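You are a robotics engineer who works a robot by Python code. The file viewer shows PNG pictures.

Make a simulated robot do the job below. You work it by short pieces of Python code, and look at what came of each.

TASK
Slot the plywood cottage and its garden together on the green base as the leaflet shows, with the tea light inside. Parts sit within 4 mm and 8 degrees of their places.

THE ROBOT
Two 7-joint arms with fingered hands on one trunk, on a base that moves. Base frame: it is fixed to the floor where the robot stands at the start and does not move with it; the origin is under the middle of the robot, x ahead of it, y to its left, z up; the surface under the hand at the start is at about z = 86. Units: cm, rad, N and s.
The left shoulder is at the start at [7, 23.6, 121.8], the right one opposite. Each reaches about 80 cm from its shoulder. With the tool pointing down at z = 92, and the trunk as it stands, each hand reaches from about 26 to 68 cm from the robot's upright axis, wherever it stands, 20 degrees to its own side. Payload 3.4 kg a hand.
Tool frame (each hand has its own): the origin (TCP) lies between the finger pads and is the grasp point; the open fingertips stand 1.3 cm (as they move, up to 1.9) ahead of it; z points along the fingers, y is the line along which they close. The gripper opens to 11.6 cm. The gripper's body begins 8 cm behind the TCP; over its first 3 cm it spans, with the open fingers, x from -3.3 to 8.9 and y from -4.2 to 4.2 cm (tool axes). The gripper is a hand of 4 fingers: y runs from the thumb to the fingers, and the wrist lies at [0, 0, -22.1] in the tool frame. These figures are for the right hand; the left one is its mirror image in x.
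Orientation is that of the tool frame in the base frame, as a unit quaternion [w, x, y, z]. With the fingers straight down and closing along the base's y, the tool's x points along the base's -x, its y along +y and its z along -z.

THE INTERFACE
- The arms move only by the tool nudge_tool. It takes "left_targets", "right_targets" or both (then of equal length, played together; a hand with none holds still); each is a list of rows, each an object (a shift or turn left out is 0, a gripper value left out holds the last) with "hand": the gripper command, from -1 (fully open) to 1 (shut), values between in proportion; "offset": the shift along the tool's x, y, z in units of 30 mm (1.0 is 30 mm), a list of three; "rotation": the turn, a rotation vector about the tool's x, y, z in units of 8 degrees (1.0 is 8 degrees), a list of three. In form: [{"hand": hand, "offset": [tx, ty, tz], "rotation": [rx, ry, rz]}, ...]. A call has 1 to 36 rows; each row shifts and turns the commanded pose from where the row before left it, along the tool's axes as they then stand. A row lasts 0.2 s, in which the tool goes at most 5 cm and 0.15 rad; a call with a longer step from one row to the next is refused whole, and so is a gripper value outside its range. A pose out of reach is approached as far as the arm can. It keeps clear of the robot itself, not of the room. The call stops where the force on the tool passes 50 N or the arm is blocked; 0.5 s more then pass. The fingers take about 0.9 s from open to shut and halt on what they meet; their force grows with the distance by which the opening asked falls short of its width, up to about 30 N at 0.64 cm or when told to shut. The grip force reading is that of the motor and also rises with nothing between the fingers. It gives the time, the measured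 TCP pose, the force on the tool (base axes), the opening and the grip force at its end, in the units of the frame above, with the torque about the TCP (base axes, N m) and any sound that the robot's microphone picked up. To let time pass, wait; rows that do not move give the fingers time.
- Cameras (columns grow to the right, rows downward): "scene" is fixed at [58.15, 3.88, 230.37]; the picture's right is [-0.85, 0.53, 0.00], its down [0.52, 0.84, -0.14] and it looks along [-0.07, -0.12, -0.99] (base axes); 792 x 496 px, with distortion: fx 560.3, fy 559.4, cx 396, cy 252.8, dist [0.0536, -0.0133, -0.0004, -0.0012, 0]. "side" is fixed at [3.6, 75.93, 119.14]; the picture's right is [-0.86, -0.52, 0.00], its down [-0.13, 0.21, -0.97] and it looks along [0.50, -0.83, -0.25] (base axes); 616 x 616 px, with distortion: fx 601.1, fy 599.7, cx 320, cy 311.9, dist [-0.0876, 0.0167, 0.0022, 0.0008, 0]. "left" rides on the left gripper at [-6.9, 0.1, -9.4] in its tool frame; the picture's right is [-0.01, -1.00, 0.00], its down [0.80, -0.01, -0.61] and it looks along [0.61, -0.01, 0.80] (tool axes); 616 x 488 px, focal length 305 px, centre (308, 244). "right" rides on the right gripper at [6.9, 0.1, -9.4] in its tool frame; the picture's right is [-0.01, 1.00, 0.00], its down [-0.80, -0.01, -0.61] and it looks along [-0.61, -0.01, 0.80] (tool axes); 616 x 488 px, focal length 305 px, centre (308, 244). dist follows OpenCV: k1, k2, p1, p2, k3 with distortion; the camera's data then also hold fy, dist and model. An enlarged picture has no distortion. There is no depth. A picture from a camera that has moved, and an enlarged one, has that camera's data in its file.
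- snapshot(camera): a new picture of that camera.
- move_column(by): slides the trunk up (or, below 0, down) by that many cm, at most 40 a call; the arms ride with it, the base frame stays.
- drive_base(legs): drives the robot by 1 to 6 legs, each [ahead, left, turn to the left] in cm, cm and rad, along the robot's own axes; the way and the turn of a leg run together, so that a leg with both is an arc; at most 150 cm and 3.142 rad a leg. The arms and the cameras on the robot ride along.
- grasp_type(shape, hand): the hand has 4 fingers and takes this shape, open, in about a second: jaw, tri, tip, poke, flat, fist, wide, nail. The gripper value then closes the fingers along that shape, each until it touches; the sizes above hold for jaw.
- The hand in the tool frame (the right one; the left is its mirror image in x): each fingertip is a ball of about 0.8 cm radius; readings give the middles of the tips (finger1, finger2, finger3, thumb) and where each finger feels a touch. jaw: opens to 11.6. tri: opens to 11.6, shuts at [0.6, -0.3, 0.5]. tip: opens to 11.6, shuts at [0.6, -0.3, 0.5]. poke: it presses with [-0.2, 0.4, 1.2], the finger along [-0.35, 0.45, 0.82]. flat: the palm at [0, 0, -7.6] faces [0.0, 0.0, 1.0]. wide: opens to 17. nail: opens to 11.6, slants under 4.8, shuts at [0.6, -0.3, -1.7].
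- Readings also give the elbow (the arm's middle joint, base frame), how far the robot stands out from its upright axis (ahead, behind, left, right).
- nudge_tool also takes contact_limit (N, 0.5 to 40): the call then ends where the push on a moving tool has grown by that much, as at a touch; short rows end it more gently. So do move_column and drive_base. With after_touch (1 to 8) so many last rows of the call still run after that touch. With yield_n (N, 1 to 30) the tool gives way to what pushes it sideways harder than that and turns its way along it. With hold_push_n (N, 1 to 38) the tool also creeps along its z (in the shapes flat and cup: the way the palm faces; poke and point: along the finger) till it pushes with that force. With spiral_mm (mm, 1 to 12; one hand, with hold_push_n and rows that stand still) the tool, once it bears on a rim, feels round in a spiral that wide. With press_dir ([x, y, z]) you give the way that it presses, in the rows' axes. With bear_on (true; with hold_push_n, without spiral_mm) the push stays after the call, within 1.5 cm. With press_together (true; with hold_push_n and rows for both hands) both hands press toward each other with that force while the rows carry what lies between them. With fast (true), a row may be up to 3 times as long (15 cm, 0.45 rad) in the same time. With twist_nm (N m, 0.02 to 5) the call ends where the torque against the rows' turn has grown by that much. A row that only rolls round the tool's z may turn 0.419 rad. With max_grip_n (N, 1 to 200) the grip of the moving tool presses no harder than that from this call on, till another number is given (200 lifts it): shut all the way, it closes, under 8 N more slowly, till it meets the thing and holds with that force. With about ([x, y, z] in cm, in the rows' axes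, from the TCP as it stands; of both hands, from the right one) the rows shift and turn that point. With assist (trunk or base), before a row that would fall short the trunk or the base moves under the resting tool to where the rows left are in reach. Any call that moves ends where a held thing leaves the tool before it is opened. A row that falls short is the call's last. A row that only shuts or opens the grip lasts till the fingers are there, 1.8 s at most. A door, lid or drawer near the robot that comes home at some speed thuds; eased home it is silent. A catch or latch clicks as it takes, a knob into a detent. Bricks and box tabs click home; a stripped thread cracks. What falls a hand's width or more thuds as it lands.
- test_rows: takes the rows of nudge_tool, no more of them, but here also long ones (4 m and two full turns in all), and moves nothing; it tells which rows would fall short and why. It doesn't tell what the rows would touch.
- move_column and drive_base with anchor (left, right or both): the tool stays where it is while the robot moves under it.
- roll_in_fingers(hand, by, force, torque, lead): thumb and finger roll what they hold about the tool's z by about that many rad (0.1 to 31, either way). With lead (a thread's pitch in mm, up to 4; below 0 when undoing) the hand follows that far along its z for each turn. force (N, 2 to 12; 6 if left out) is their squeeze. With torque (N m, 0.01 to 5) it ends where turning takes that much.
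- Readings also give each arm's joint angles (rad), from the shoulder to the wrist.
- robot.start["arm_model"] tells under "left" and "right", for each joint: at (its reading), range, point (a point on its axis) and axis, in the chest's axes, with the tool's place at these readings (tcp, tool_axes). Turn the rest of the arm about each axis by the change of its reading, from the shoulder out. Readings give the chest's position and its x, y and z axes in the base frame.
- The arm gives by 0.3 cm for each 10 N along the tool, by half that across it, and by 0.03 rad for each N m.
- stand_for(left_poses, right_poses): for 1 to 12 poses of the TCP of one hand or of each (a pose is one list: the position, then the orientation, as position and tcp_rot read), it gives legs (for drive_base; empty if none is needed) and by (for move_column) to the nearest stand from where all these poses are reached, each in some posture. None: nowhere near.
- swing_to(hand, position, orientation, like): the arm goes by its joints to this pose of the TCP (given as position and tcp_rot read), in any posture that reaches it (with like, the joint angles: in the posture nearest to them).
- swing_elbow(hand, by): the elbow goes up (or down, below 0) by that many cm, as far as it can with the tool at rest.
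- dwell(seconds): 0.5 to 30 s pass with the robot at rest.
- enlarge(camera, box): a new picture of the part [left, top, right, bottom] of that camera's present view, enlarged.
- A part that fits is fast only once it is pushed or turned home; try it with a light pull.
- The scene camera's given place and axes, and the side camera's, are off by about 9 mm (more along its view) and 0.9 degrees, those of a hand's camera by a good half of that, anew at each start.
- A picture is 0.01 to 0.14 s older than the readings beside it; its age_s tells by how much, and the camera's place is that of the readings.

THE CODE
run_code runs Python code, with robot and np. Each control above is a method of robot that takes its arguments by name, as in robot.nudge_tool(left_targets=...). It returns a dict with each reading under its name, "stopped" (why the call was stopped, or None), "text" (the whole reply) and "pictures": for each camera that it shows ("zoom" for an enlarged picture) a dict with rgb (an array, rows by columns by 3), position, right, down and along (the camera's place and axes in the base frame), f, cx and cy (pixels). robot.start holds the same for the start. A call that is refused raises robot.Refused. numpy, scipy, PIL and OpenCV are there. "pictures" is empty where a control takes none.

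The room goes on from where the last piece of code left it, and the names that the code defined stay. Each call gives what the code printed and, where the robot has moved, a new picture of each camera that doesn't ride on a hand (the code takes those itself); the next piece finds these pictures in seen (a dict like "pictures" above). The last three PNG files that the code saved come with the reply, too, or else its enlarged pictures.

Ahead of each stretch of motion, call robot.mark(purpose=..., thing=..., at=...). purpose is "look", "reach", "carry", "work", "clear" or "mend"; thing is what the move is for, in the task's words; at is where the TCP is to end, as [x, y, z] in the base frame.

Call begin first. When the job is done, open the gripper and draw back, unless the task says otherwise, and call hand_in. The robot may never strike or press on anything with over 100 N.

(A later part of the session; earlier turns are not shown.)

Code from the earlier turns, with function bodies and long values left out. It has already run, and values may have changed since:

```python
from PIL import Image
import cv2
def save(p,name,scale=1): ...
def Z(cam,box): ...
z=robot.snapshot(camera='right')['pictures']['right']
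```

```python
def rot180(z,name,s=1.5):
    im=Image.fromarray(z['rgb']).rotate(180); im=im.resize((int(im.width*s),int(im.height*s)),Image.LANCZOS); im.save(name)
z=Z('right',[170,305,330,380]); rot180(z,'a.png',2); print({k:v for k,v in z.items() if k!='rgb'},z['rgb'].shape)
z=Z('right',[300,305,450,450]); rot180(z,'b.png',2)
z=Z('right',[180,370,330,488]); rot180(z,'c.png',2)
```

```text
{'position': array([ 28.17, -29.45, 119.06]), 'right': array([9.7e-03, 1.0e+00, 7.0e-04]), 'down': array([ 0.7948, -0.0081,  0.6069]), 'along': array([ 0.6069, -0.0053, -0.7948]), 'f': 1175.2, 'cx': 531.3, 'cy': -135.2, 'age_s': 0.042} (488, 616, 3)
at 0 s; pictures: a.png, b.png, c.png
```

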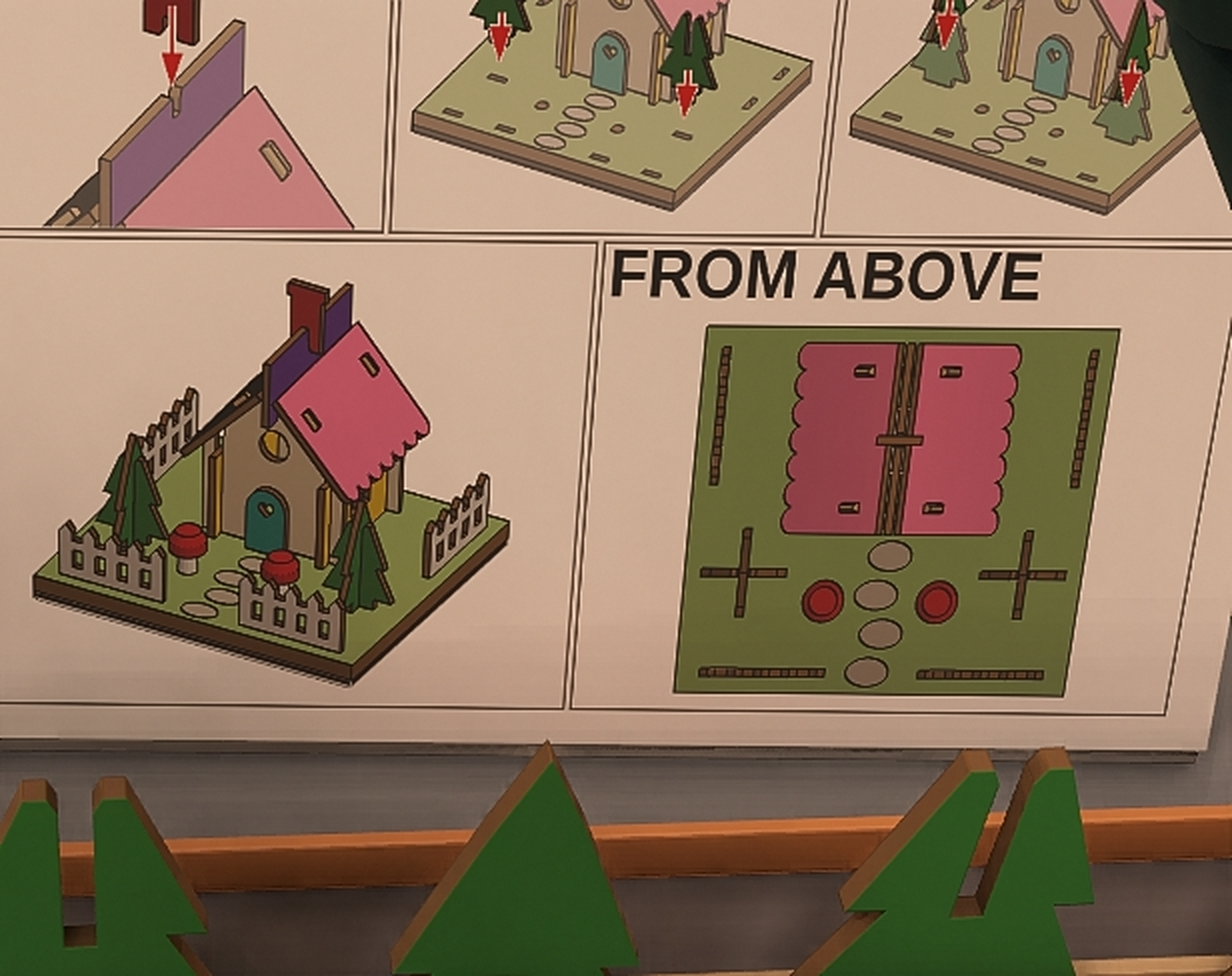

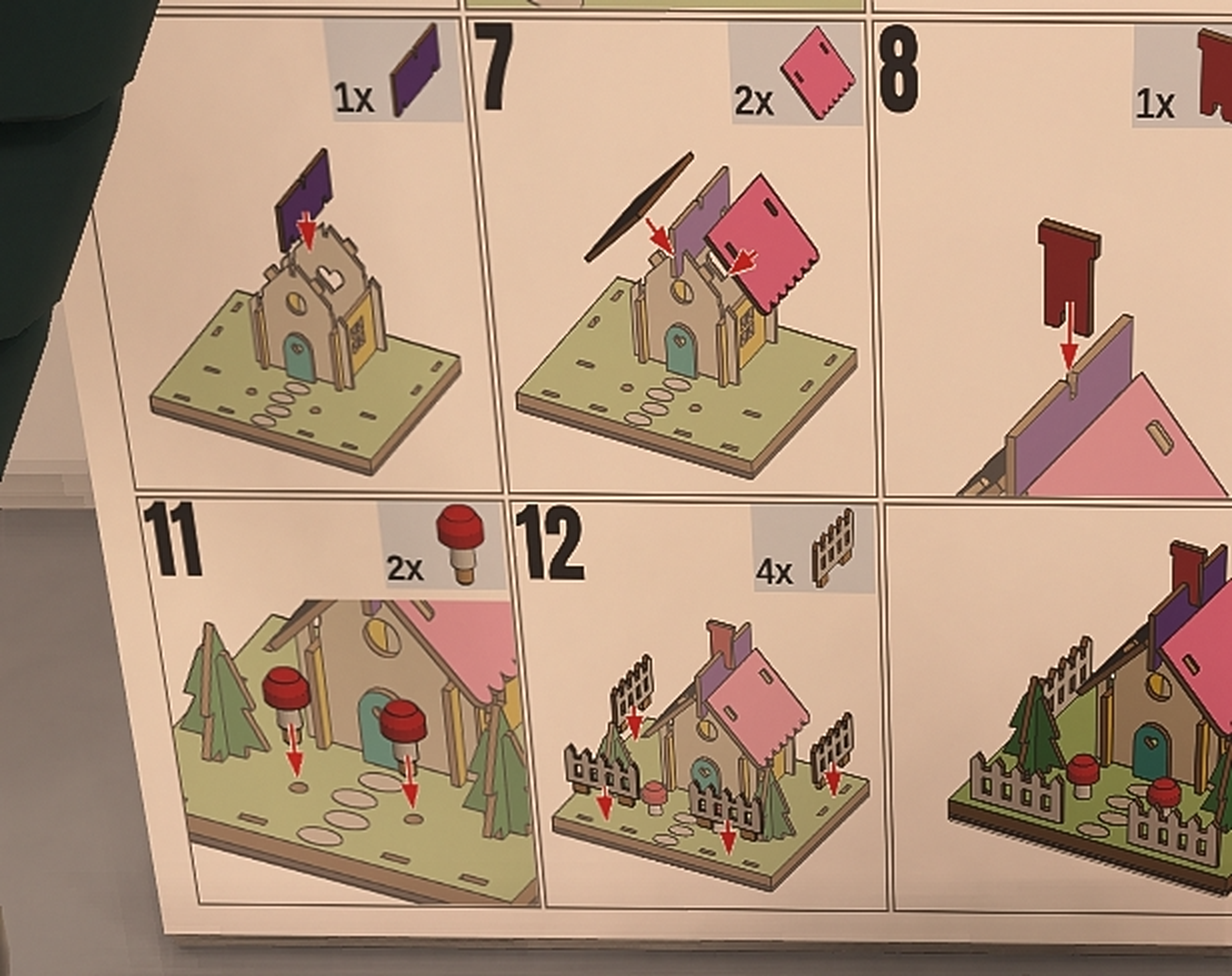

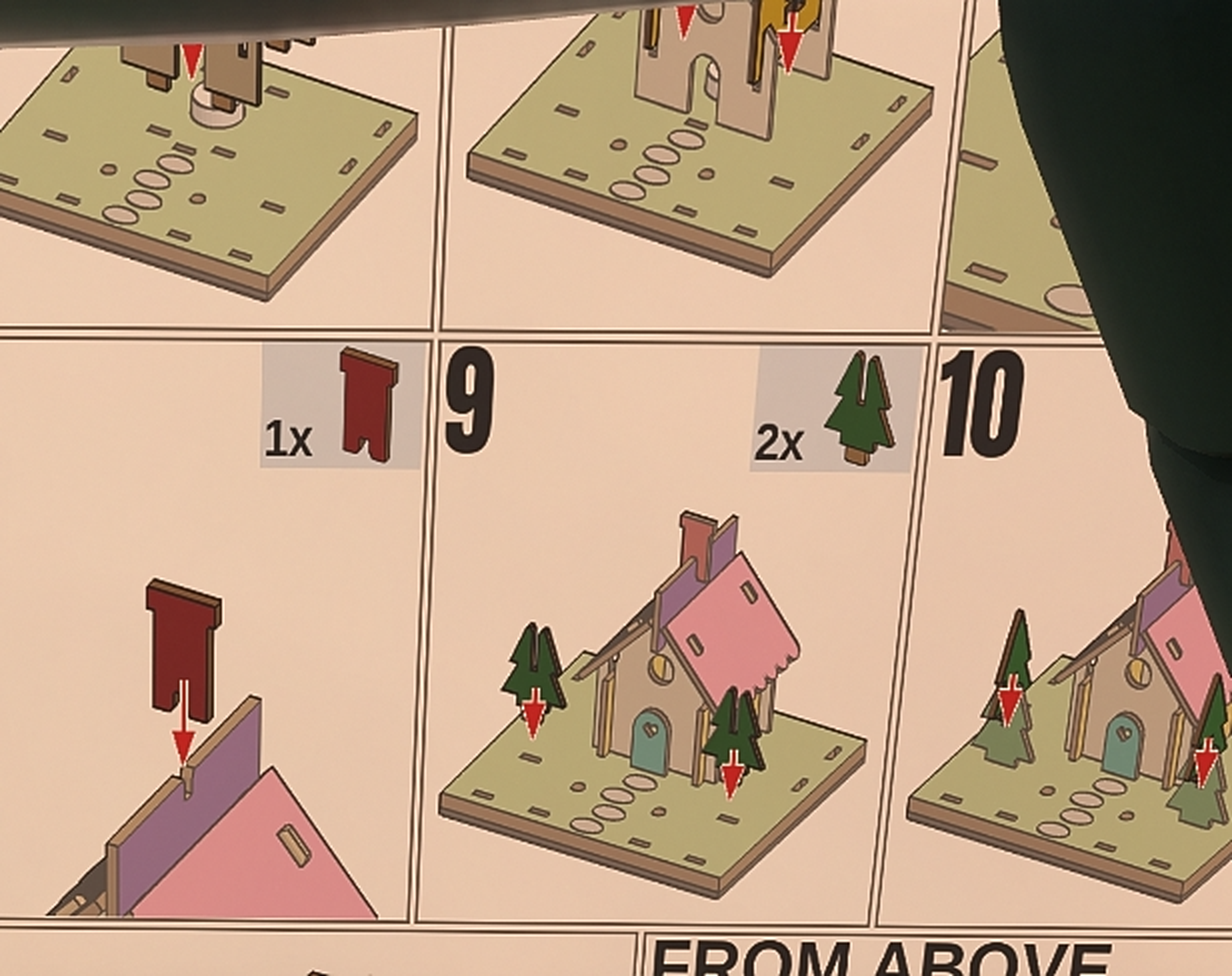

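```python
import time, pickle
from scipy.spatial.transform import Rotation as Rot
np.set_printoptions(precision=3,suppress=True,linewidth=160)
for i in range(2):
    r=robot.snapshot(camera='left'); print(r['text']); print(r.keys()); p=r['pictures']['left']; print(p['position'],p['right'],p['down'],p['along'],p['f'])
r=robot.enlarge(camera='left',box=[300,70,560,270]); print(r['text']); z=r['pictures']['zoom']; save(z,'a.png',2)
print({k:v for k,v in z.items() if k!='rgb'})
print([m for m in dir(robot) if not m.startswith('_')])
print(robot.start['left_position'],robot.start['left_tcp_rot'])
z=Z('left',[0,0,300,240]); save(z,'b.png',2)
```

```text
taken
dict_keys(['stopped', 'text', 'taken', 'pictures'])
[ 60.14   4.05 122.88] [ 0.009 -1.    -0.001] [-0.794 -0.007  0.608] [-0.608 -0.004 -0.794] 305.2
taken
dict_keys(['stopped', 'text', 'taken', 'pictures'])
[ 60.14   4.05 122.88] [ 0.009 -1.    -0.001] [-0.794 -0.007  0.608] [-0.608 -0.004 -0.794] 305.2
2.37 times; it has an f, cx and cy of its own
{'position': array([ 60.14,   4.05, 122.88]), 'right': array([ 0.009, -1.   , -0.001]), 'down': array([-0.794, -0.007,  0.608]), 'along': array([-0.608, -0.004, -0.794]), 'f': 723.2, 'cx': 19.0, 'cy': 419.3, 'age_s': 0.05}
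['Refused', 'start']
[53.03, 4.09, 113.5] [-0.001, 0.001, 1.0, 0.001]
at 0 s; pictures: a.png, b.png
```

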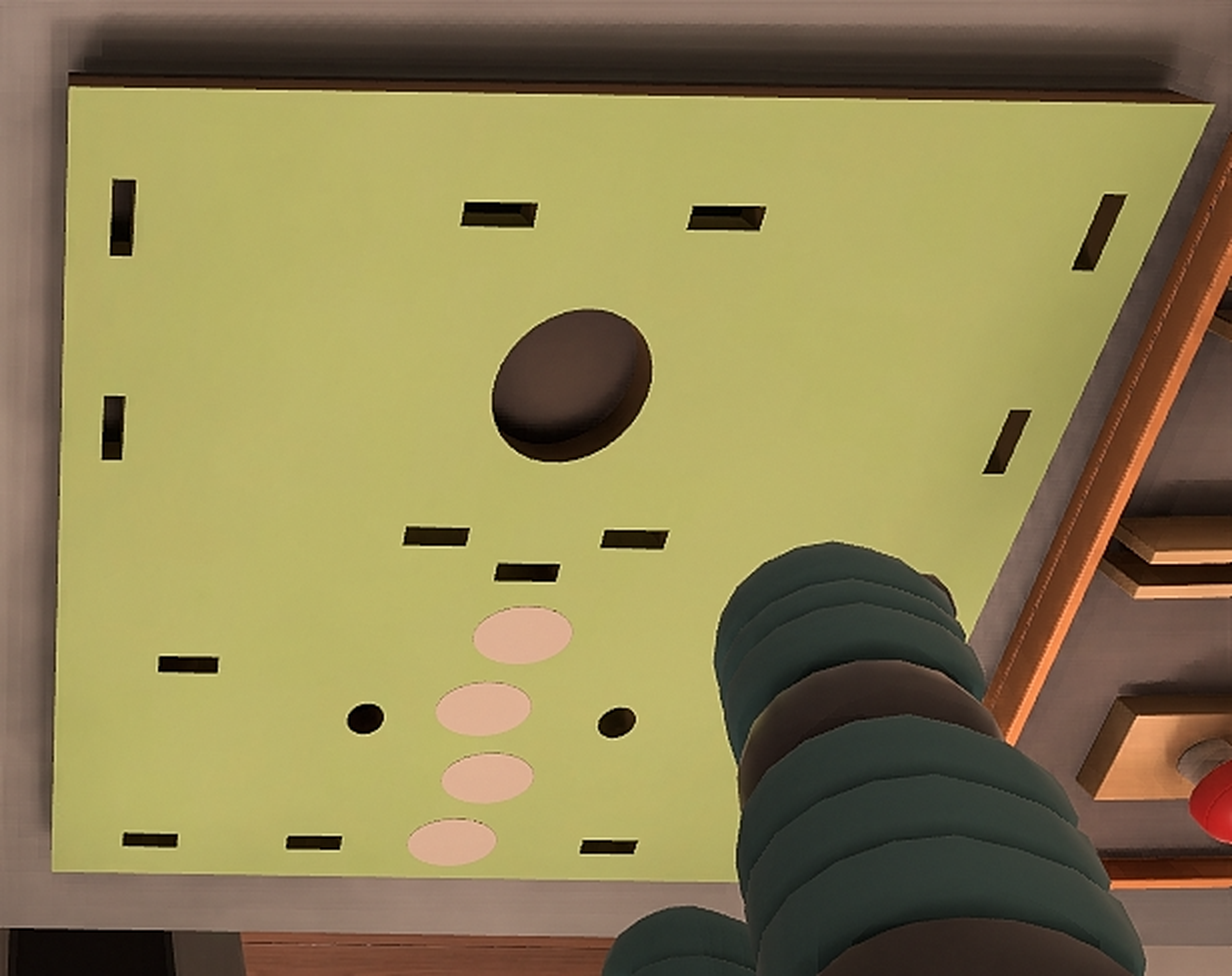

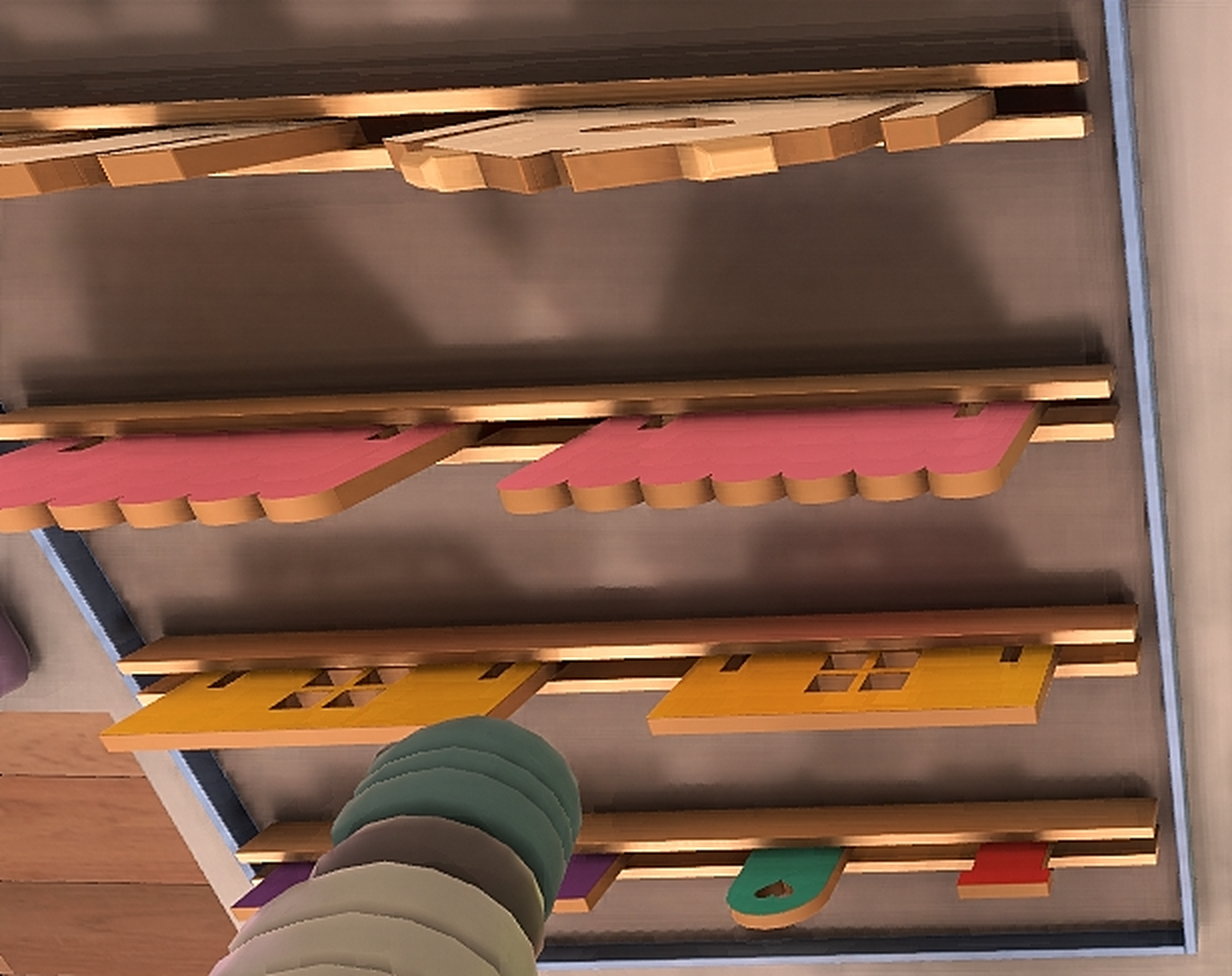

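```python
def Rc(p): return np.array([p['right'],p['down'],p['along']],float).T   # cam->world
def orth(R):
    U,S,V=np.linalg.svd(R); return U@V
def nrm(p,u,v): return np.array([(u-p['cx'])/p['f'],(v-p['cy'])/p.get('fy',p['f'])])
def ray0(p,u,v):
    n=nrm(p,u,v); d=Rc(p)@np.array([n[0],n[1],1.]); return np.array(p['position'],float),d/np.linalg.norm(d)
def onz(o,d,z): return o+d*(z-o[2])/d[2]
def proj0(p,X):
    c=(np.atleast_2d(X)-p['position'])@Rc(p); x=c[:,0]/c[:,2]; y=c[:,1]/c[:,2]
    if 'dist' in p and p['dist'] is not None:
        k1,k2,p1,p2,k3=p['dist']; r2=x*x+y*y; k=1+k1*r2+k2*r2*r2+k3*r2**3
        x,y=x*k+2*p1*x*y+p2*(r2+2*x*x), y*k+p1*(r2+2*y*y)+2*p2*x*y
    return np.stack([p['cx']+p['f']*x,p['cy']+p.get('fy',p['f'])*y],1)
zs=Z('scene',[345,185,490,325])
pts={'fRo':(797,132),'fRi':(859,234),'fLi':(973,422),'fLo':(1037,526),'tR':(676,220),'tL':(898,588),'mR':(776,307),'mL':(867,458),
 'door':(722,440),'gfR':(669,398),'gfL':(734,507),'gbR':(499,497),'gbL':(565,607),'sRf':(503,253),'sRb':(398,314),'tea':(617,502),
 'cRf':(786,57),'cLf':(1102,573),'cRb':(326,322)}
P0={}
for k,(u,v) in pts.items():
    P0[k]=onz(*ray0(zs,u/1.8,v/1.8),88.0); print(k,P0[k])
zl=Z('left',[300,70,560,270])
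for k,(u,v) in {'gbL':(499,214),'gbR':(726,218),'door':(527,572),'fLo':(150,840),'sLb':(123,217),'sLf':(113,428),'sRb':(1099,232)}.items():
    print(k,onz(*ray0(zl,u/2,v/2),88.0))
```

```text
fRo [ 33.787 -18.424  88.   ]
fRi [ 33.898 -13.549  88.   ]
fLi [34.111 -4.67  88.   ]
fLo [34.196  0.207 88.   ]
tR [ 39.879 -17.922  88.   ]
tL [40.248 -0.614 88.   ]
mR [ 38.34  -12.781  88.   ]
mL [38.504 -5.675 88.   ]
door [43.056 -9.343 88.   ]
gfR [ 43.963 -11.903  88.   ]
gfL [44.081 -6.801 88.   ]
gbR [ 51.858 -12.081  88.   ]
gbL [51.931 -6.943 88.   ]
sRf [ 46.533 -20.443  88.   ]
sRb [ 51.434 -20.539  88.   ]
tea [47.952 -9.43  88.   ]
cRf [ 32.508 -21.293  88.   ]
cLf [33.011  3.155 88.   ]
cRb [ 54.068 -21.784  88.   ]
gbL [51.499 -6.509 88.   ]
gbR [ 51.459 -11.711  88.   ]
door [42.51  -9.076 88.   ]
fLo [33.437  0.449 88.   ]
sLb [51.357  2.066 88.   ]
sLf [46.37   2.094 88.   ]
sRb [ 51.232 -20.365  88.   ]
at 0 s; pictures: 024_zoom.png, 025_zoom.png
```

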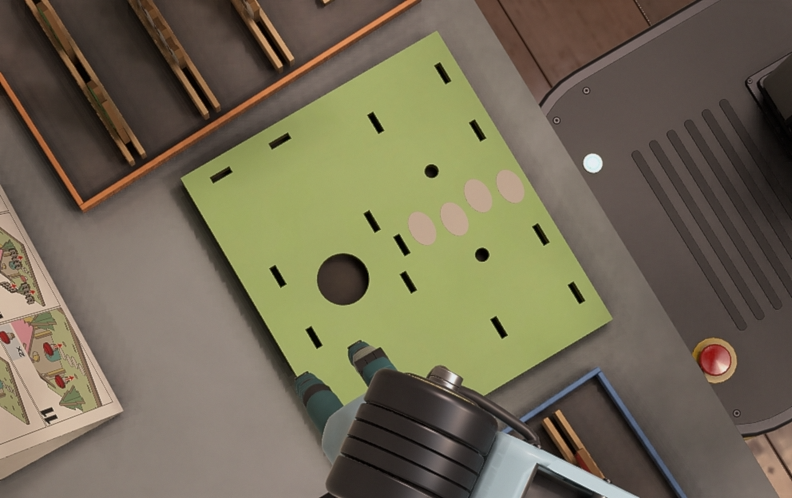

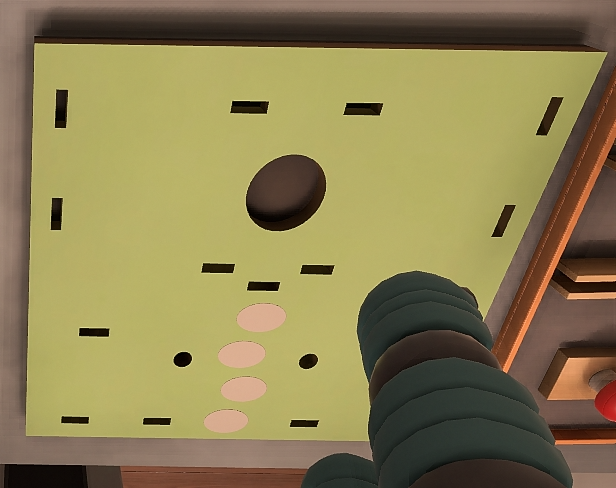

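```python
P0['sLb']=np.array([51.8,1.7,88.]); P0['sLf']=np.array([46.85,1.75,88.])
FEAT=[k for k in P0 if not k.startswith('c')]
def warp(p,projf,O,U,V,w,h,res):
    # patch centred on O spanned by U (cols), V (rows); w,h cm ; res px/cm
    nx,ny=int(w*res),int(h*res)
    a=(np.arange(nx)+0.5)/res-w/2; b=(np.arange(ny)+0.5)/res-h/2
    A,B=np.meshgrid(a,b); X=O+A.reshape(-1,1)*U+B.reshape(-1,1)*V
    uv=projf(p,X).reshape(ny,nx,2).astype(np.float32)-0.5
    im=cv2.remap(p['rgb'],uv[...,0],uv[...,1],cv2.INTER_CUBIC,borderMode=cv2.BORDER_CONSTANT)
    return im,a,b
def find_slot(p,projf,X,kind,search=1.3):
    w=7 if kind=='tea' else 4.6
    im,a,b=warp(p,projf,X,np.array([0,-1.,0]),np.array([-1.,0,0]),w,w,50)
    G=im[...,1].astype(float); f=im.astype(float)
    green=(f[...,1]>f[...,2]*1.15)&(f[...,1]>f[...,0]*0.9)&(f[...,1]>110)
    if green.mean()<0.25: return None
    g=np.median(G[green])
    m=(G<g*0.62).astype(np.uint8)
    n,lab,st,cen=cv2.connectedComponentsWithStats(m)
    best=None
    for i in range(1,n):
        x,y,ww,hh,ar=st[i]; ar/=2500
        if x==0 or y==0 or x+ww==m.shape[1] or y+hh==m.shape[0]: continue
        lo,hi={'tea':(10,14),'m':(0.6,1.05),'slot':(0.7,1.25)}[kind]
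        if not lo<ar<hi: continue
        ca=np.interp(cen[i][0],np.arange(len(a)),a); cb=np.interp(cen[i][1],np.arange(len(b)),b)
        d=np.hypot(ca,cb)
        if d<search and (best is None or d<best[0]):
            rect=cv2.minAreaRect(np.argwhere(lab==i)[:,::-1].astype(np.float32))
            best=(d,X+ca*np.array([0,-1.,0])+cb*np.array([-1.,0,0]),ar,sorted(np.array(rect[1])/50+0.02))
    return best
def kind_of(k): return 'tea' if k=='tea' else 'm' if k in('mR','mL') else 'slot'
full={c:robot.snapshot(camera=c)['pictures'][c] for c in ['scene','side','left','right']}
OBS0={}
for cam in full:
    W,H=full[cam]['rgb'].shape[1],full[cam]['rgb'].shape[0]
    for k in FEAT:
        off={'scene':0,'side':0,'left':np.array([-0.5,0.35,0]),'right':np.array([-0.4,0.3,0])}[cam]
        X=P0[k]+off
        u,v=proj0(full[cam],X)[0]
        hw,hh=W/12,H/12
        if not(10<u<W-10 and 10<v<H-10): continue
        u=np.clip(u,hw,W-hw); v=np.clip(v,hh,H-hh)
        z=Z(cam,[int(u-hw),int(v-hh),int(u+hw),int(v+hh)])
        b=find_slot(z,proj0,X,kind_of(k),1.0)
        if b is None: print(cam,k,'none'); continue
        uv=proj0(z,b[1])[0]; OBS0[cam,k]=nrm(z,*uv)
        print(cam,k,b[1],b[1]-P0[k],'%.2f'%b[2],np.array(b[3]))
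save(full['side'],'a.png')
```

```text
scene fRo [ 33.797 -18.425  88.   ] [ 0.01  -0.001  0.   ] 0.85 [0.537 1.661]
scene fRi [ 33.896 -13.51   88.   ] [-0.002  0.039  0.   ] 0.84 [0.538 1.65 ]
scene fLi [34.104 -4.652 88.   ] [-0.007  0.018  0.   ] 0.84 [0.54 1.65]
scene fLo [34.215  0.265 88.   ] [0.019 0.058 0.   ] 0.84 [0.541 1.648]
scene tR [ 39.9   -17.879  88.   ] [0.021 0.044 0.   ] 0.84 [0.537 1.665]
scene tL [40.287 -0.557 88.   ] [0.039 0.057 0.   ] 0.84 [0.539 1.65 ]
scene mR [ 38.347 -12.722  88.   ] [0.007 0.059 0.   ] 0.83 [1.02 1.04]
scene mL [38.499 -5.634 88.   ] [-0.005  0.041  0.   ] 0.83 [1.02 1.04]
scene door [43.046 -9.281 88.   ] [-0.01   0.063  0.   ] 0.84 [0.537 1.648]
scene gfR [ 43.954 -11.864  88.   ] [-0.008  0.039  0.   ] 0.84 [0.536 1.661]
scene gfL [44.081 -6.741 88.   ] [0.   0.06 0.  ] 0.84 [0.538 1.649]
scene gbR [ 51.832 -12.042  88.   ] [-0.026  0.04   0.   ] 0.84 [0.535 1.663]
scene gbL [51.951 -6.922 88.   ] [0.021 0.022 0.   ] 0.84 [0.537 1.661]
scene sRf [ 46.533 -20.395  88.   ] [0.001 0.048 0.   ] 0.85 [0.542 1.65 ]
scene sRb [ 51.452 -20.517  88.   ] [0.017 0.022 0.   ] 0.85 [0.543 1.649]
scene tea [47.951 -9.391 88.   ] [-0.    0.04  0.  ] 11.15 [3.76 3.76]
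scene sLb none
scene sLf none
side fRo none
side fRi none
side fLi none
side fLo none
side tR none
side tL none
side mR none
side mL none
side door none
side gfR none
side gfL none
side gbR none
side gbL none
side sRf none
side sRb none
side tea none
side sLb none
side sLf none
left fRo none
left fRi [ 33.29  -13.547  88.   ] [-0.608  0.002  0.   ] 0.89 [0.54 1.7 ]
left fLi [33.381 -4.542 88.   ] [-0.73   0.128  0.   ] 0.88 [0.54 1.68]
left fLo [33.429  0.437 88.   ] [-0.766  0.23   0.   ] 0.88 [0.54 1.68]
left tR none
left tL [39.577 -0.276 88.   ] [-0.671  0.338  0.   ] 0.89 [0.54 1.68]
left mR [ 37.777 -12.674  88.   ] [-0.562  0.106  0.   ] 0.87 [1.04 1.08]
left mL [37.843 -5.461 88.   ] [-0.661  0.214  0.   ] 0.87 [1.04 1.06]
left door [42.491 -9.088 88.   ] [-0.565  0.256  0.   ] 0.89 [0.54 1.7 ]
left gfR [ 43.468 -11.685  88.   ] [-0.495  0.218  0.   ] 0.89 [0.554 1.687]
left gfL [43.505 -6.483 88.   ] [-0.576  0.318  0.   ] 0.89 [0.554 1.688]
left gbR [ 51.449 -11.735  88.   ] [-0.409  0.346  0.   ] 0.90 [0.54 1.68]
left gbL [51.48  -6.517 88.   ] [-0.451  0.426  0.   ] 0.90 [0.54 1.7 ]
left sRf [ 46.203 -20.348  88.   ] [-0.33   0.095  0.   ] 0.90 [0.56 1.68]
left sRb [ 51.206 -20.378  88.   ] [-0.228  0.161  0.   ] 0.90 [0.56 1.7 ]
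left tea [47.475 -9.106 88.   ] [-0.477  0.324  0.   ] 11.58 [3.838 3.853]
left sLb [51.329  2.07  88.   ] [-0.471  0.37   0.   ] 0.87 [0.56 1.66]
left sLf [46.357  2.089 88.   ] [-0.493  0.339  0.   ] 0.90 [0.54 1.68]
right fRo [ 33.024 -18.107  88.   ] [-0.762  0.317  0.   ] 0.95 [0.56 1.72]
right fRi [ 33.031 -13.001  88.   ] [-0.867  0.549  0.   ] 0.93 [0.56 1.72]
right fLi [33.052 -3.813 88.   ] [-1.059  0.857  0.   ] 0.96 [0.56 1.72]
right tR [ 39.356 -17.394  88.   ] [-0.523  0.528  0.   ] 0.94 [0.56 1.72]
right tL none
right mR [ 37.633 -12.075  88.   ] [-0.707  0.706  0.   ] 0.92 [1.08 1.08]
right mL [37.649 -4.716 88.   ] [-0.855  0.958  0.   ] 0.92 [1.08 1.08]
right door none
right gfR [ 43.469 -11.043  88.   ] [-0.493  0.86   0.   ] 0.94 [0.56 1.72]
right gfL none
right gbR [ 51.668 -11.037  88.   ] [-0.19   1.044  0.   ] 0.93 [0.56 1.72]
right gbL none
right sRf [ 46.313 -19.843  88.   ] [-0.22   0.599  0.   ] 0.95 [0.56 1.72]
right sRb [ 51.435 -19.839  88.   ] [0.001 0.7   0.   ] 0.96 [0.56 1.72]
right tea [47.575 -8.381 88.   ] [-0.376  1.049  0.   ] 12.15 [3.94 3.94]
right sLb none
right sLf none
at 0 s; pictures: a.png
```

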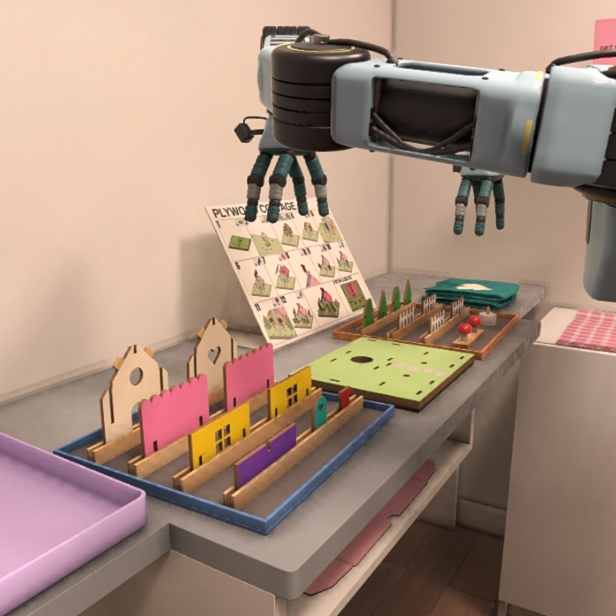

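```python
z=Z('side',[340,265,460,365])
offs=[]
for k,(u,v) in {'door':(449,1008),'tea':(200,964),'sRb':(289,788),'fRi':(1031,1023),'gfL':(335,1039)}.items():
    X=onz(*ray0(z,u/1.8,v/1.8),88.0); print(k,X-P0[k]); offs.append(X-P0[k])
off=np.mean(offs,0)
cam='side'; W=H=616
for k in FEAT:
    X=P0[k]+off
    u,v=proj0(full[cam],X)[0]; hw=hh=W/12
    z=Z(cam,[int(u-hw),int(v-hh),int(u+hw),int(v+hh)])
    b=find_slot(z,proj0,X,kind_of(k),1.0)
    if b is None: print(cam,k,'none'); continue
    uv=proj0(z,b[1])[0]; OBS0[cam,k]=nrm(z,*uv)
    print(cam,k,b[1],b[1]-P0[k],'%.2f'%b[2],np.array(b[3]))
save(Z('side',[235,140,335,240]),'a.png',1.5)
save(Z('side',[430,155,530,255]),'b.png',1.5)
```

```text
door [-2.65   3.072  0.   ]
tea [-2.832  3.272  0.   ]
sRb [-2.956  4.069  0.   ]
fRi [-2.274  2.897  0.   ]
gfL [-2.696  2.961  0.   ]
side fRo [ 31.53  -15.278  88.   ] [-2.256  3.145  0.   ] 0.76 [0.516 1.567]
side fRi [ 31.594 -10.612  88.   ] [-2.305  2.937  0.   ] 0.76 [0.517 1.569]
side fLi [31.725 -2.201 88.   ] [-2.386  2.469  0.   ] 0.77 [0.52 1.56]
side fLo none
side tR [ 37.417 -14.506  88.   ] [-2.462  3.416  0.   ] 0.74 [0.506 1.567]
side tL [37.679  1.951 88.   ] [-2.569  2.565  0.   ] 0.76 [0.521 1.587]
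side mR [35.872 -9.674 88.   ] [-2.468  3.106  0.   ] 0.74 [0.969 0.991]
side mL [35.991 -2.96  88.   ] [-2.513  2.715  0.   ] 0.75 [0.96 0.98]
side door [40.373 -6.224 88.   ] [-2.683  3.119  0.   ] 0.75 [0.508 1.567]
side gfR [41.284 -8.637 88.   ] [-2.679  3.266  0.   ] 0.75 [0.511 1.548]
side gfL [41.373 -3.797 88.   ] [-2.709  3.005  0.   ] 0.75 [0.5  1.56]
side gbR [48.823 -8.484 88.   ] [-3.035  3.598  0.   ] 0.73 [0.503 1.549]
side gbL [48.91  -3.635 88.   ] [-3.021  3.308  0.   ] 0.74 [0.507 1.568]
side sRf [ 43.762 -16.541  88.   ] [-2.771  3.902  0.   ] 0.73 [0.497 1.588]
side sRb [ 48.474 -16.443  88.   ] [-2.96   4.096  0.   ] 0.72 [0.504 1.565]
side tea [45.089 -6.121 88.   ] [-2.863  3.31   0.   ] 10.04 [3.499 3.655]
side sLb none
side sLf [44.158  4.316 88.   ] [-2.692  2.566  0.   ] 0.76 [0.514 1.591]
at 0 s; pictures: a.png, b.png
```

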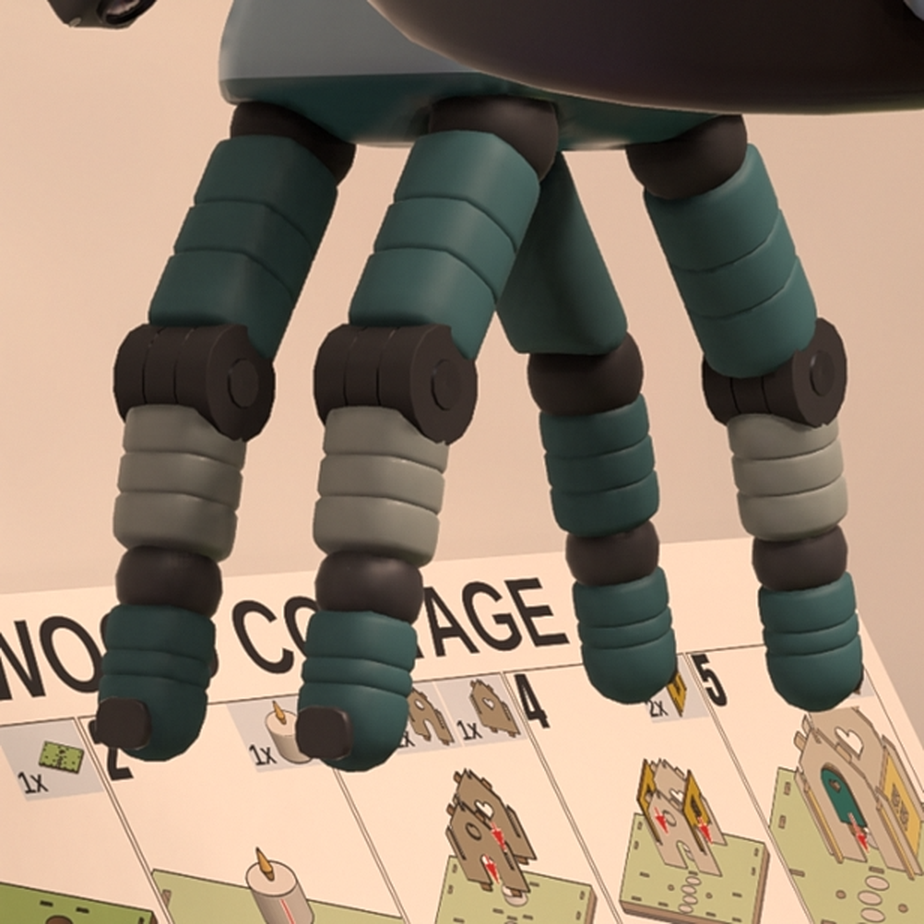

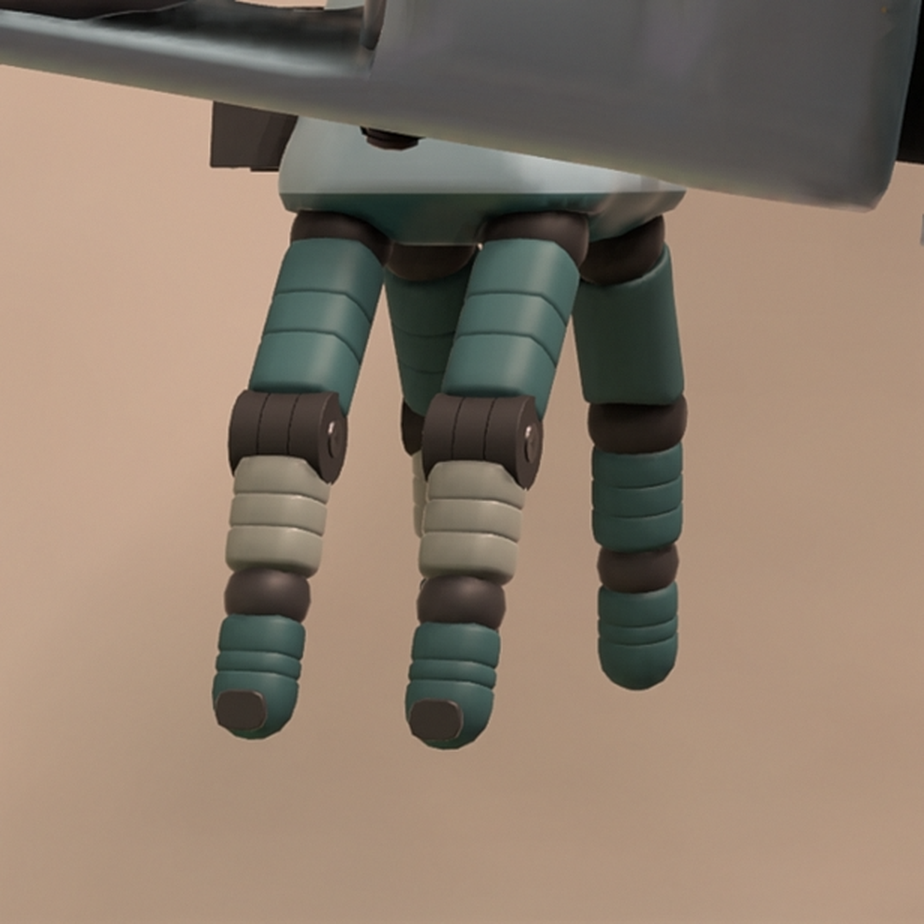

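```python
from scipy.optimize import least_squares
def q2R(q): return Rot.from_quat([q[1],q[2],q[3],q[0]]).as_matrix()
def rv(v): return Rot.from_rotvec(v).as_matrix()
def Rz(a): return rv([0,0,a])
S=robot.start
za=Z('side',[235,140,335,240]); zb=Z('side',[430,155,530,255])
KNOWN=[]  # (cam, shotpose, normalized obs, world pt, sigma cm)
def tipw(r,h,i): return np.array(r[h+'_position'])+q2R(r[h+'_tcp_rot'])@np.array(r[h+'_fingertips'][i])
TIPOBS=[]
for i,(u,v) in enumerate([(154,708),(354,718),(813,663),(629,657)]): TIPOBS.append(('left',i,nrm(za,u/1.5,v/1.5)))
for i,(u,v) in [(0,(449,705)),(1,(255,697)),(3,(638,650))]: TIPOBS.append(('right',i,nrm(zb,u/1.5,v/1.5)))
# base local model: a along +x, b along +y ; origin tea hole
names=['fx','fo','fi','tx','ty','mx','my','dx','gfx','gbx','gy','sfx','sbx','sy']
g0=np.array([-14,9.4,4.45,-7.9,8.7,-9.6,3.6,-5,-4,4,2.6,-1.15,3.85,11.2])
def local(g):
    d=dict(zip(names,g)); L={}
    for s,n in((1,'L'),(-1,'R')):
        L['f'+n+'o']=[d['fx'],s*d['fo'],0]; L['f'+n+'i']=[d['fx'],s*d['fi'],0]; L['t'+n]=[d['tx'],s*d['ty'],0]; L['m'+n]=[d['mx'],s*d['my'],0]
        L['gf'+n]=[d['gfx'],s*d['gy'],0]; L['gb'+n]=[d['gbx'],s*d['gy'],0]; L['s'+n+'f']=[d['sfx'],s*d['sy'],0]; L['s'+n+'b']=[d['sbx'],s*d['sy'],0]
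    L['door']=[d['dx'],0,0]; L['tea']=[0,0,0]
    return {k:np.array(v,float) for k,v in L.items()}
CAMS=['scene','side','left','right']
def campose(p,c):
    R=orth(Rc(p)); return np.array(p['position'],float)+R@c[:3], R@rv(c[3:6])
def res0(x):
    C={c:x[6*i:6*i+6] for i,c in enumerate(CAMS)}; B=x[24:28]; L=local(x[28:42]); out=[]
    PO={c:campose(full[c],C[c]) for c in CAMS}
    for (c,k),n in OBS0.items():
        X=B[:3]+Rz(B[3])@L[k]; o,R=PO[c]; q=(X-o)@R
        out+=list((q[:2]/q[2]-n)*full[c]['f']/0.06)
    for h,i,n in TIPOBS:
        X=tipw(S,h,i)+x[42+3*(h=='right'):45+3*(h=='right')]; o,R=PO['side']; q=(X-o)@R
        out+=list((q[:2]/q[2]-n)*q[2]/0.05)
    out+=list(x[42:48]/0.1)
    for c in CAMS:
        s=1 if c in('scene','side') else 0.55
        out+=list(C[c][:3]/(np.array([0.5,0.5,0.9])*s))+list(C[c][3:]/(0.009*s))
    return np.array(out)
x0=np.r_[np.zeros(24),47.6,-9,88,0,g0,np.zeros(6)]
sol=least_squares(res0,x0); x=sol.x
cov=np.linalg.inv(sol.jac.T@sol.jac); sd=np.sqrt(np.diag(cov))
for i,c in enumerate(CAMS): print(c,x[6*i:6*i+3],np.degrees(x[6*i+3:6*i+6]),sd[6*i:6*i+3])
print('base',x[24:28],sd[24:28]); print(dict(zip(names,np.round(x[28:42],3)))); print(x[42:]); print(np.sqrt(np.mean(sol.fun[:2*len(OBS0)]**2)),sol.fun[2*len(OBS0):])
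```

```text
scene [-0.071  0.149 -1.152] [-0.07   0.244 -1.162] [0.415 0.392 0.413]
side [-0.58   0.031 -0.333] [ 0.753 -0.245  0.161] [0.21  0.096 0.312]
left [ 0.075 -0.154 -0.017] [-0.18  -0.359 -0.34 ] [0.167 0.111 0.107]
right [0.304 0.174 1.035] [ 0.299 -0.108 -0.033] [0.208 0.089 0.092]
base [47.603 -8.797 88.104 -0.002] [0.107 0.168 0.113 0.002]
{'fx': np.float64(-14.072), 'fo': np.float64(9.417), 'fi': np.float64(4.459), 'tx': np.float64(-7.927), 'ty': np.float64(8.727), 'mx': np.float64(-9.612), 'my': np.float64(3.569), 'dx': np.float64(-4.955), 'gfx': np.float64(-3.965), 'gbx': np.float64(3.964), 'gy': np.float64(2.577), 'sfx': np.float64(-1.189), 'sbx': np.float64(3.768), 'sy': np.float64(11.102)}
[ 0.048  0.011 -0.094 -0.133 -0.061  0.113]
0.31137086753125687 [-1.547 -0.057  1.422 -0.139  1.716 -0.261 -1.361  0.015 -0.049  0.212 -1.357 -1.763  0.68   2.083  0.479  0.105 -0.944 -1.332 -0.614  1.127 -0.143  0.298
 -1.28  -0.136  0.474 -2.254 -1.161  0.061 -0.37   1.46  -0.475  0.312  0.271 -0.561 -0.035 -0.636 -1.266 -1.2    1.105  0.634  2.09   1.055 -0.381 -0.115]
at 0 s; pictures: 122_zoom.png, 123_zoom.png
```

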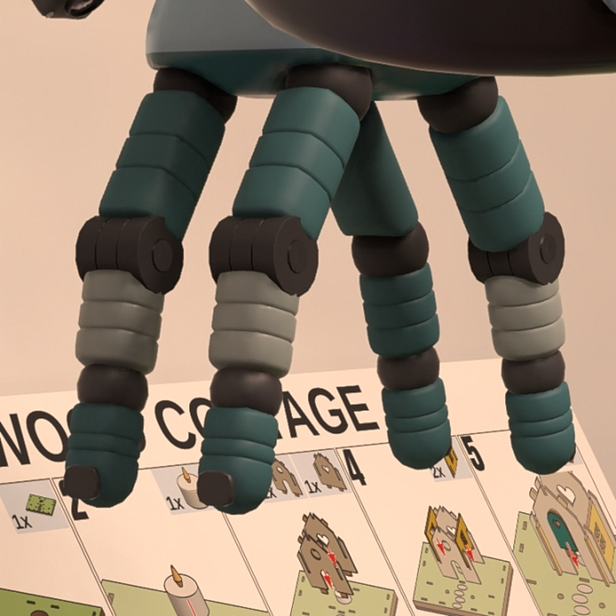

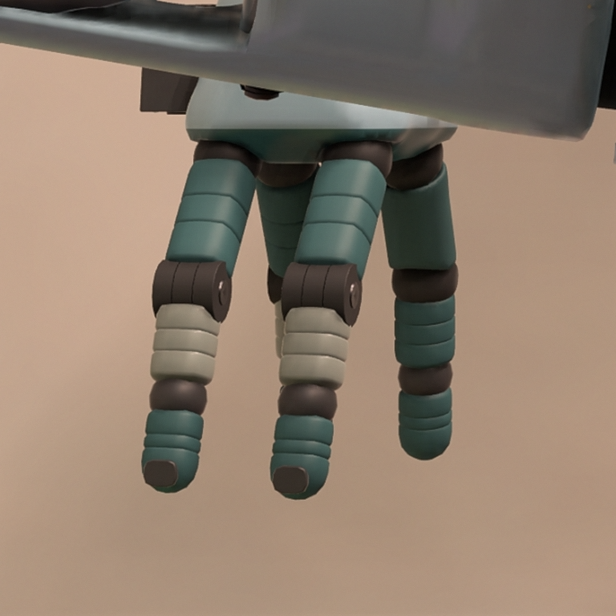

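```python
gN=np.array([-14.2,9.5,4.5,-8,8.8,-9.7,3.6,-5,-4,4,2.6,-1.2,3.8,11.2])
LOC=local(gN)
def res1(y): return res0(np.r_[y[:28],gN,y[28:]])
sol=least_squares(res1,np.r_[x[:28],x[42:]]); y=sol.x
cov=np.linalg.inv(sol.jac.T@sol.jac); sd=np.sqrt(np.diag(cov))
for i,c in enumerate(CAMS): print(c,y[6*i:6*i+3],np.degrees(y[6*i+3:6*i+6]),sd[6*i:6*i+3])
print('base',y[24:28],sd[24:28]); print(y[28:]); print(np.sqrt(np.mean(sol.fun[:2*len(OBS0)]**2)),sol.cost,sol.fun[2*len(OBS0):])
CORR={c:y[6*i:6*i+6].copy() for i,c in enumerate(CAMS)}; BASE=y[24:28].copy()
def fix(p,cam):
    p=dict(p); p['cam']=cam; p['raw']=(np.array(p['position'],float),orth(Rc(p)))
    o,R=campose(p,CORR[cam]); p['position']=o; p['right'],p['down'],p['along']=R.T
    return p
def ZF(cam,box): return fix(Z(cam,[int(round(b)) for b in box]),cam)
def SN(cam): return fix(robot.snapshot(camera=cam)['pictures'][cam],cam)
def ZAT(cam,X,zoom=6,ref=None):
    f=ref or SN(cam); H,W=f['rgb'].shape[:2]; u,v=proj0(f,X)[0]; hw,hh=W/2/zoom,H/2/zoom
    u=np.clip(u,hw,W-hw); v=np.clip(v,hh,H-hh)
    return ZF(cam,[u-hw,v-hh,u+hw,v+hh])
def tri(rays):
    A=np.zeros((3,3)); b=np.zeros(3)
    for o,d in rays: M=np.eye(3)-np.outer(d,d); A+=M; b+=M@o
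    X=np.linalg.solve(A,b); return X,[float(np.linalg.norm(np.cross(X-o,d))) for o,d in rays]
from PIL import ImageDraw
def grid_img(im,a,b,a0=0,b0=0,sa=1,sb=1,step=1):
    I=Image.fromarray(im).convert('RGB'); D=ImageDraw.Draw(I,'RGBA')
    ca=a0+sa*a; cb=b0+sb*b
    for t in np.arange(np.ceil(ca.min()/step),np.floor(ca.max()/step)+1)*step:
        px=((t-a0)/sa-a[0])/(a[1]-a[0]); D.line([(px,0),(px,I.height)],fill=(0,255,255,70)); D.text((px+2,2),'%g'%t,fill=(255,255,0,255))
    for t in np.arange(np.ceil(cb.min()/step),np.floor(cb.max()/step)+1)*step:
        py=((t-b0)/sb-b[0])/(b[1]-b[0]); D.line([(0,py),(I.width,py)],fill=(0,255,255,70)); D.text((2,py+2),'%g'%t,fill=(255,255,0,255))
    return I
EX,EY,EZ=np.eye(3)
def topview(p,cx,cy,z,w,h,res,name,step=1):
    im,a,b=warp(p,proj0,np.array([cx,cy,z]),-EY,-EX,w,h,res)
    grid_img(im,a,b,cy,cx,-1,-1,step).save(name)
# rail ends: triangulate from side and scene
zsd=ZF('side',[215,355,375,515]); zsc=ZF('scene',[370,280,555,470]); zl=ZF('left',[0,0,300,240])
print(tri([ray0(zsd,1021/1.8,283/1.8),ray0(zl,1157/2,864/2)]))
print(tri([ray0(zsd,666/1.8,76/1.8),ray0(zl,1037/2,723/2)]))
print(tri([ray0(zsd,389/1.8,236/1.8),ray0(zl,650/2,734/2)]))
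print(tri([ray0(zsd,242/1.8,322/1.8),ray0(zsc,797/1.8,442/1.8)]))
topview(ZF('scene',[370,280,555,470]),47,24,88.3,38,32,32,'a.png')
topview(ZF('scene',[255,80,435,250]),47,-38,88.3,38,32,32,'b.png')
```

```text
scene [-0.21   0.126 -2.193] [-0.056  0.227 -1.27 ] [0.404 0.392 0.103]
side [-0.452  0.145 -1.022] [ 0.749 -0.359  0.139] [0.205 0.084 0.177]
left [ 0.087 -0.262 -0.197] [-0.194 -0.302 -0.429] [0.167 0.104 0.082]
right [-0.047  0.175  0.979] [ 0.292 -0.056 -0.121] [0.152 0.088 0.089]
base [47.702 -8.939 87.875 -0.001] [0.099 0.157 0.072 0.002]
[ 0.109  0.073 -0.092 -0.205 -0.079  0.101]
0.3384943797317317 33.01194342104084 [-0.78  -0.11   1.593 -0.211  1.19  -0.21  -1.35   0.075 -0.368  0.142 -1.178 -1.824  0.469  2.131  1.093  0.725 -0.921 -2.045 -0.787  1.009 -0.419  0.253
 -2.437 -0.108  0.44  -2.462 -0.904  0.291 -1.136  1.452 -0.696  0.27   0.315 -0.953 -0.399 -0.683 -1.067 -1.512 -0.17   0.638  1.979  1.031 -0.196 -0.428]
(array([39.146,  7.171, 88.438]), [0.017543177245812922, 0.01754317724581377])
(array([45.954,  9.831, 92.451]), [0.013197617060414371, 0.013197617060422722])
(array([45.44, 20.21, 92.48]), [0.036521511748848885, 0.036521511748845124])
(array([45.44 , 24.428, 92.281]), [0.0377202292349858, 0.03772022923498146])
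at 0 s; pictures: a.png, b.png
```

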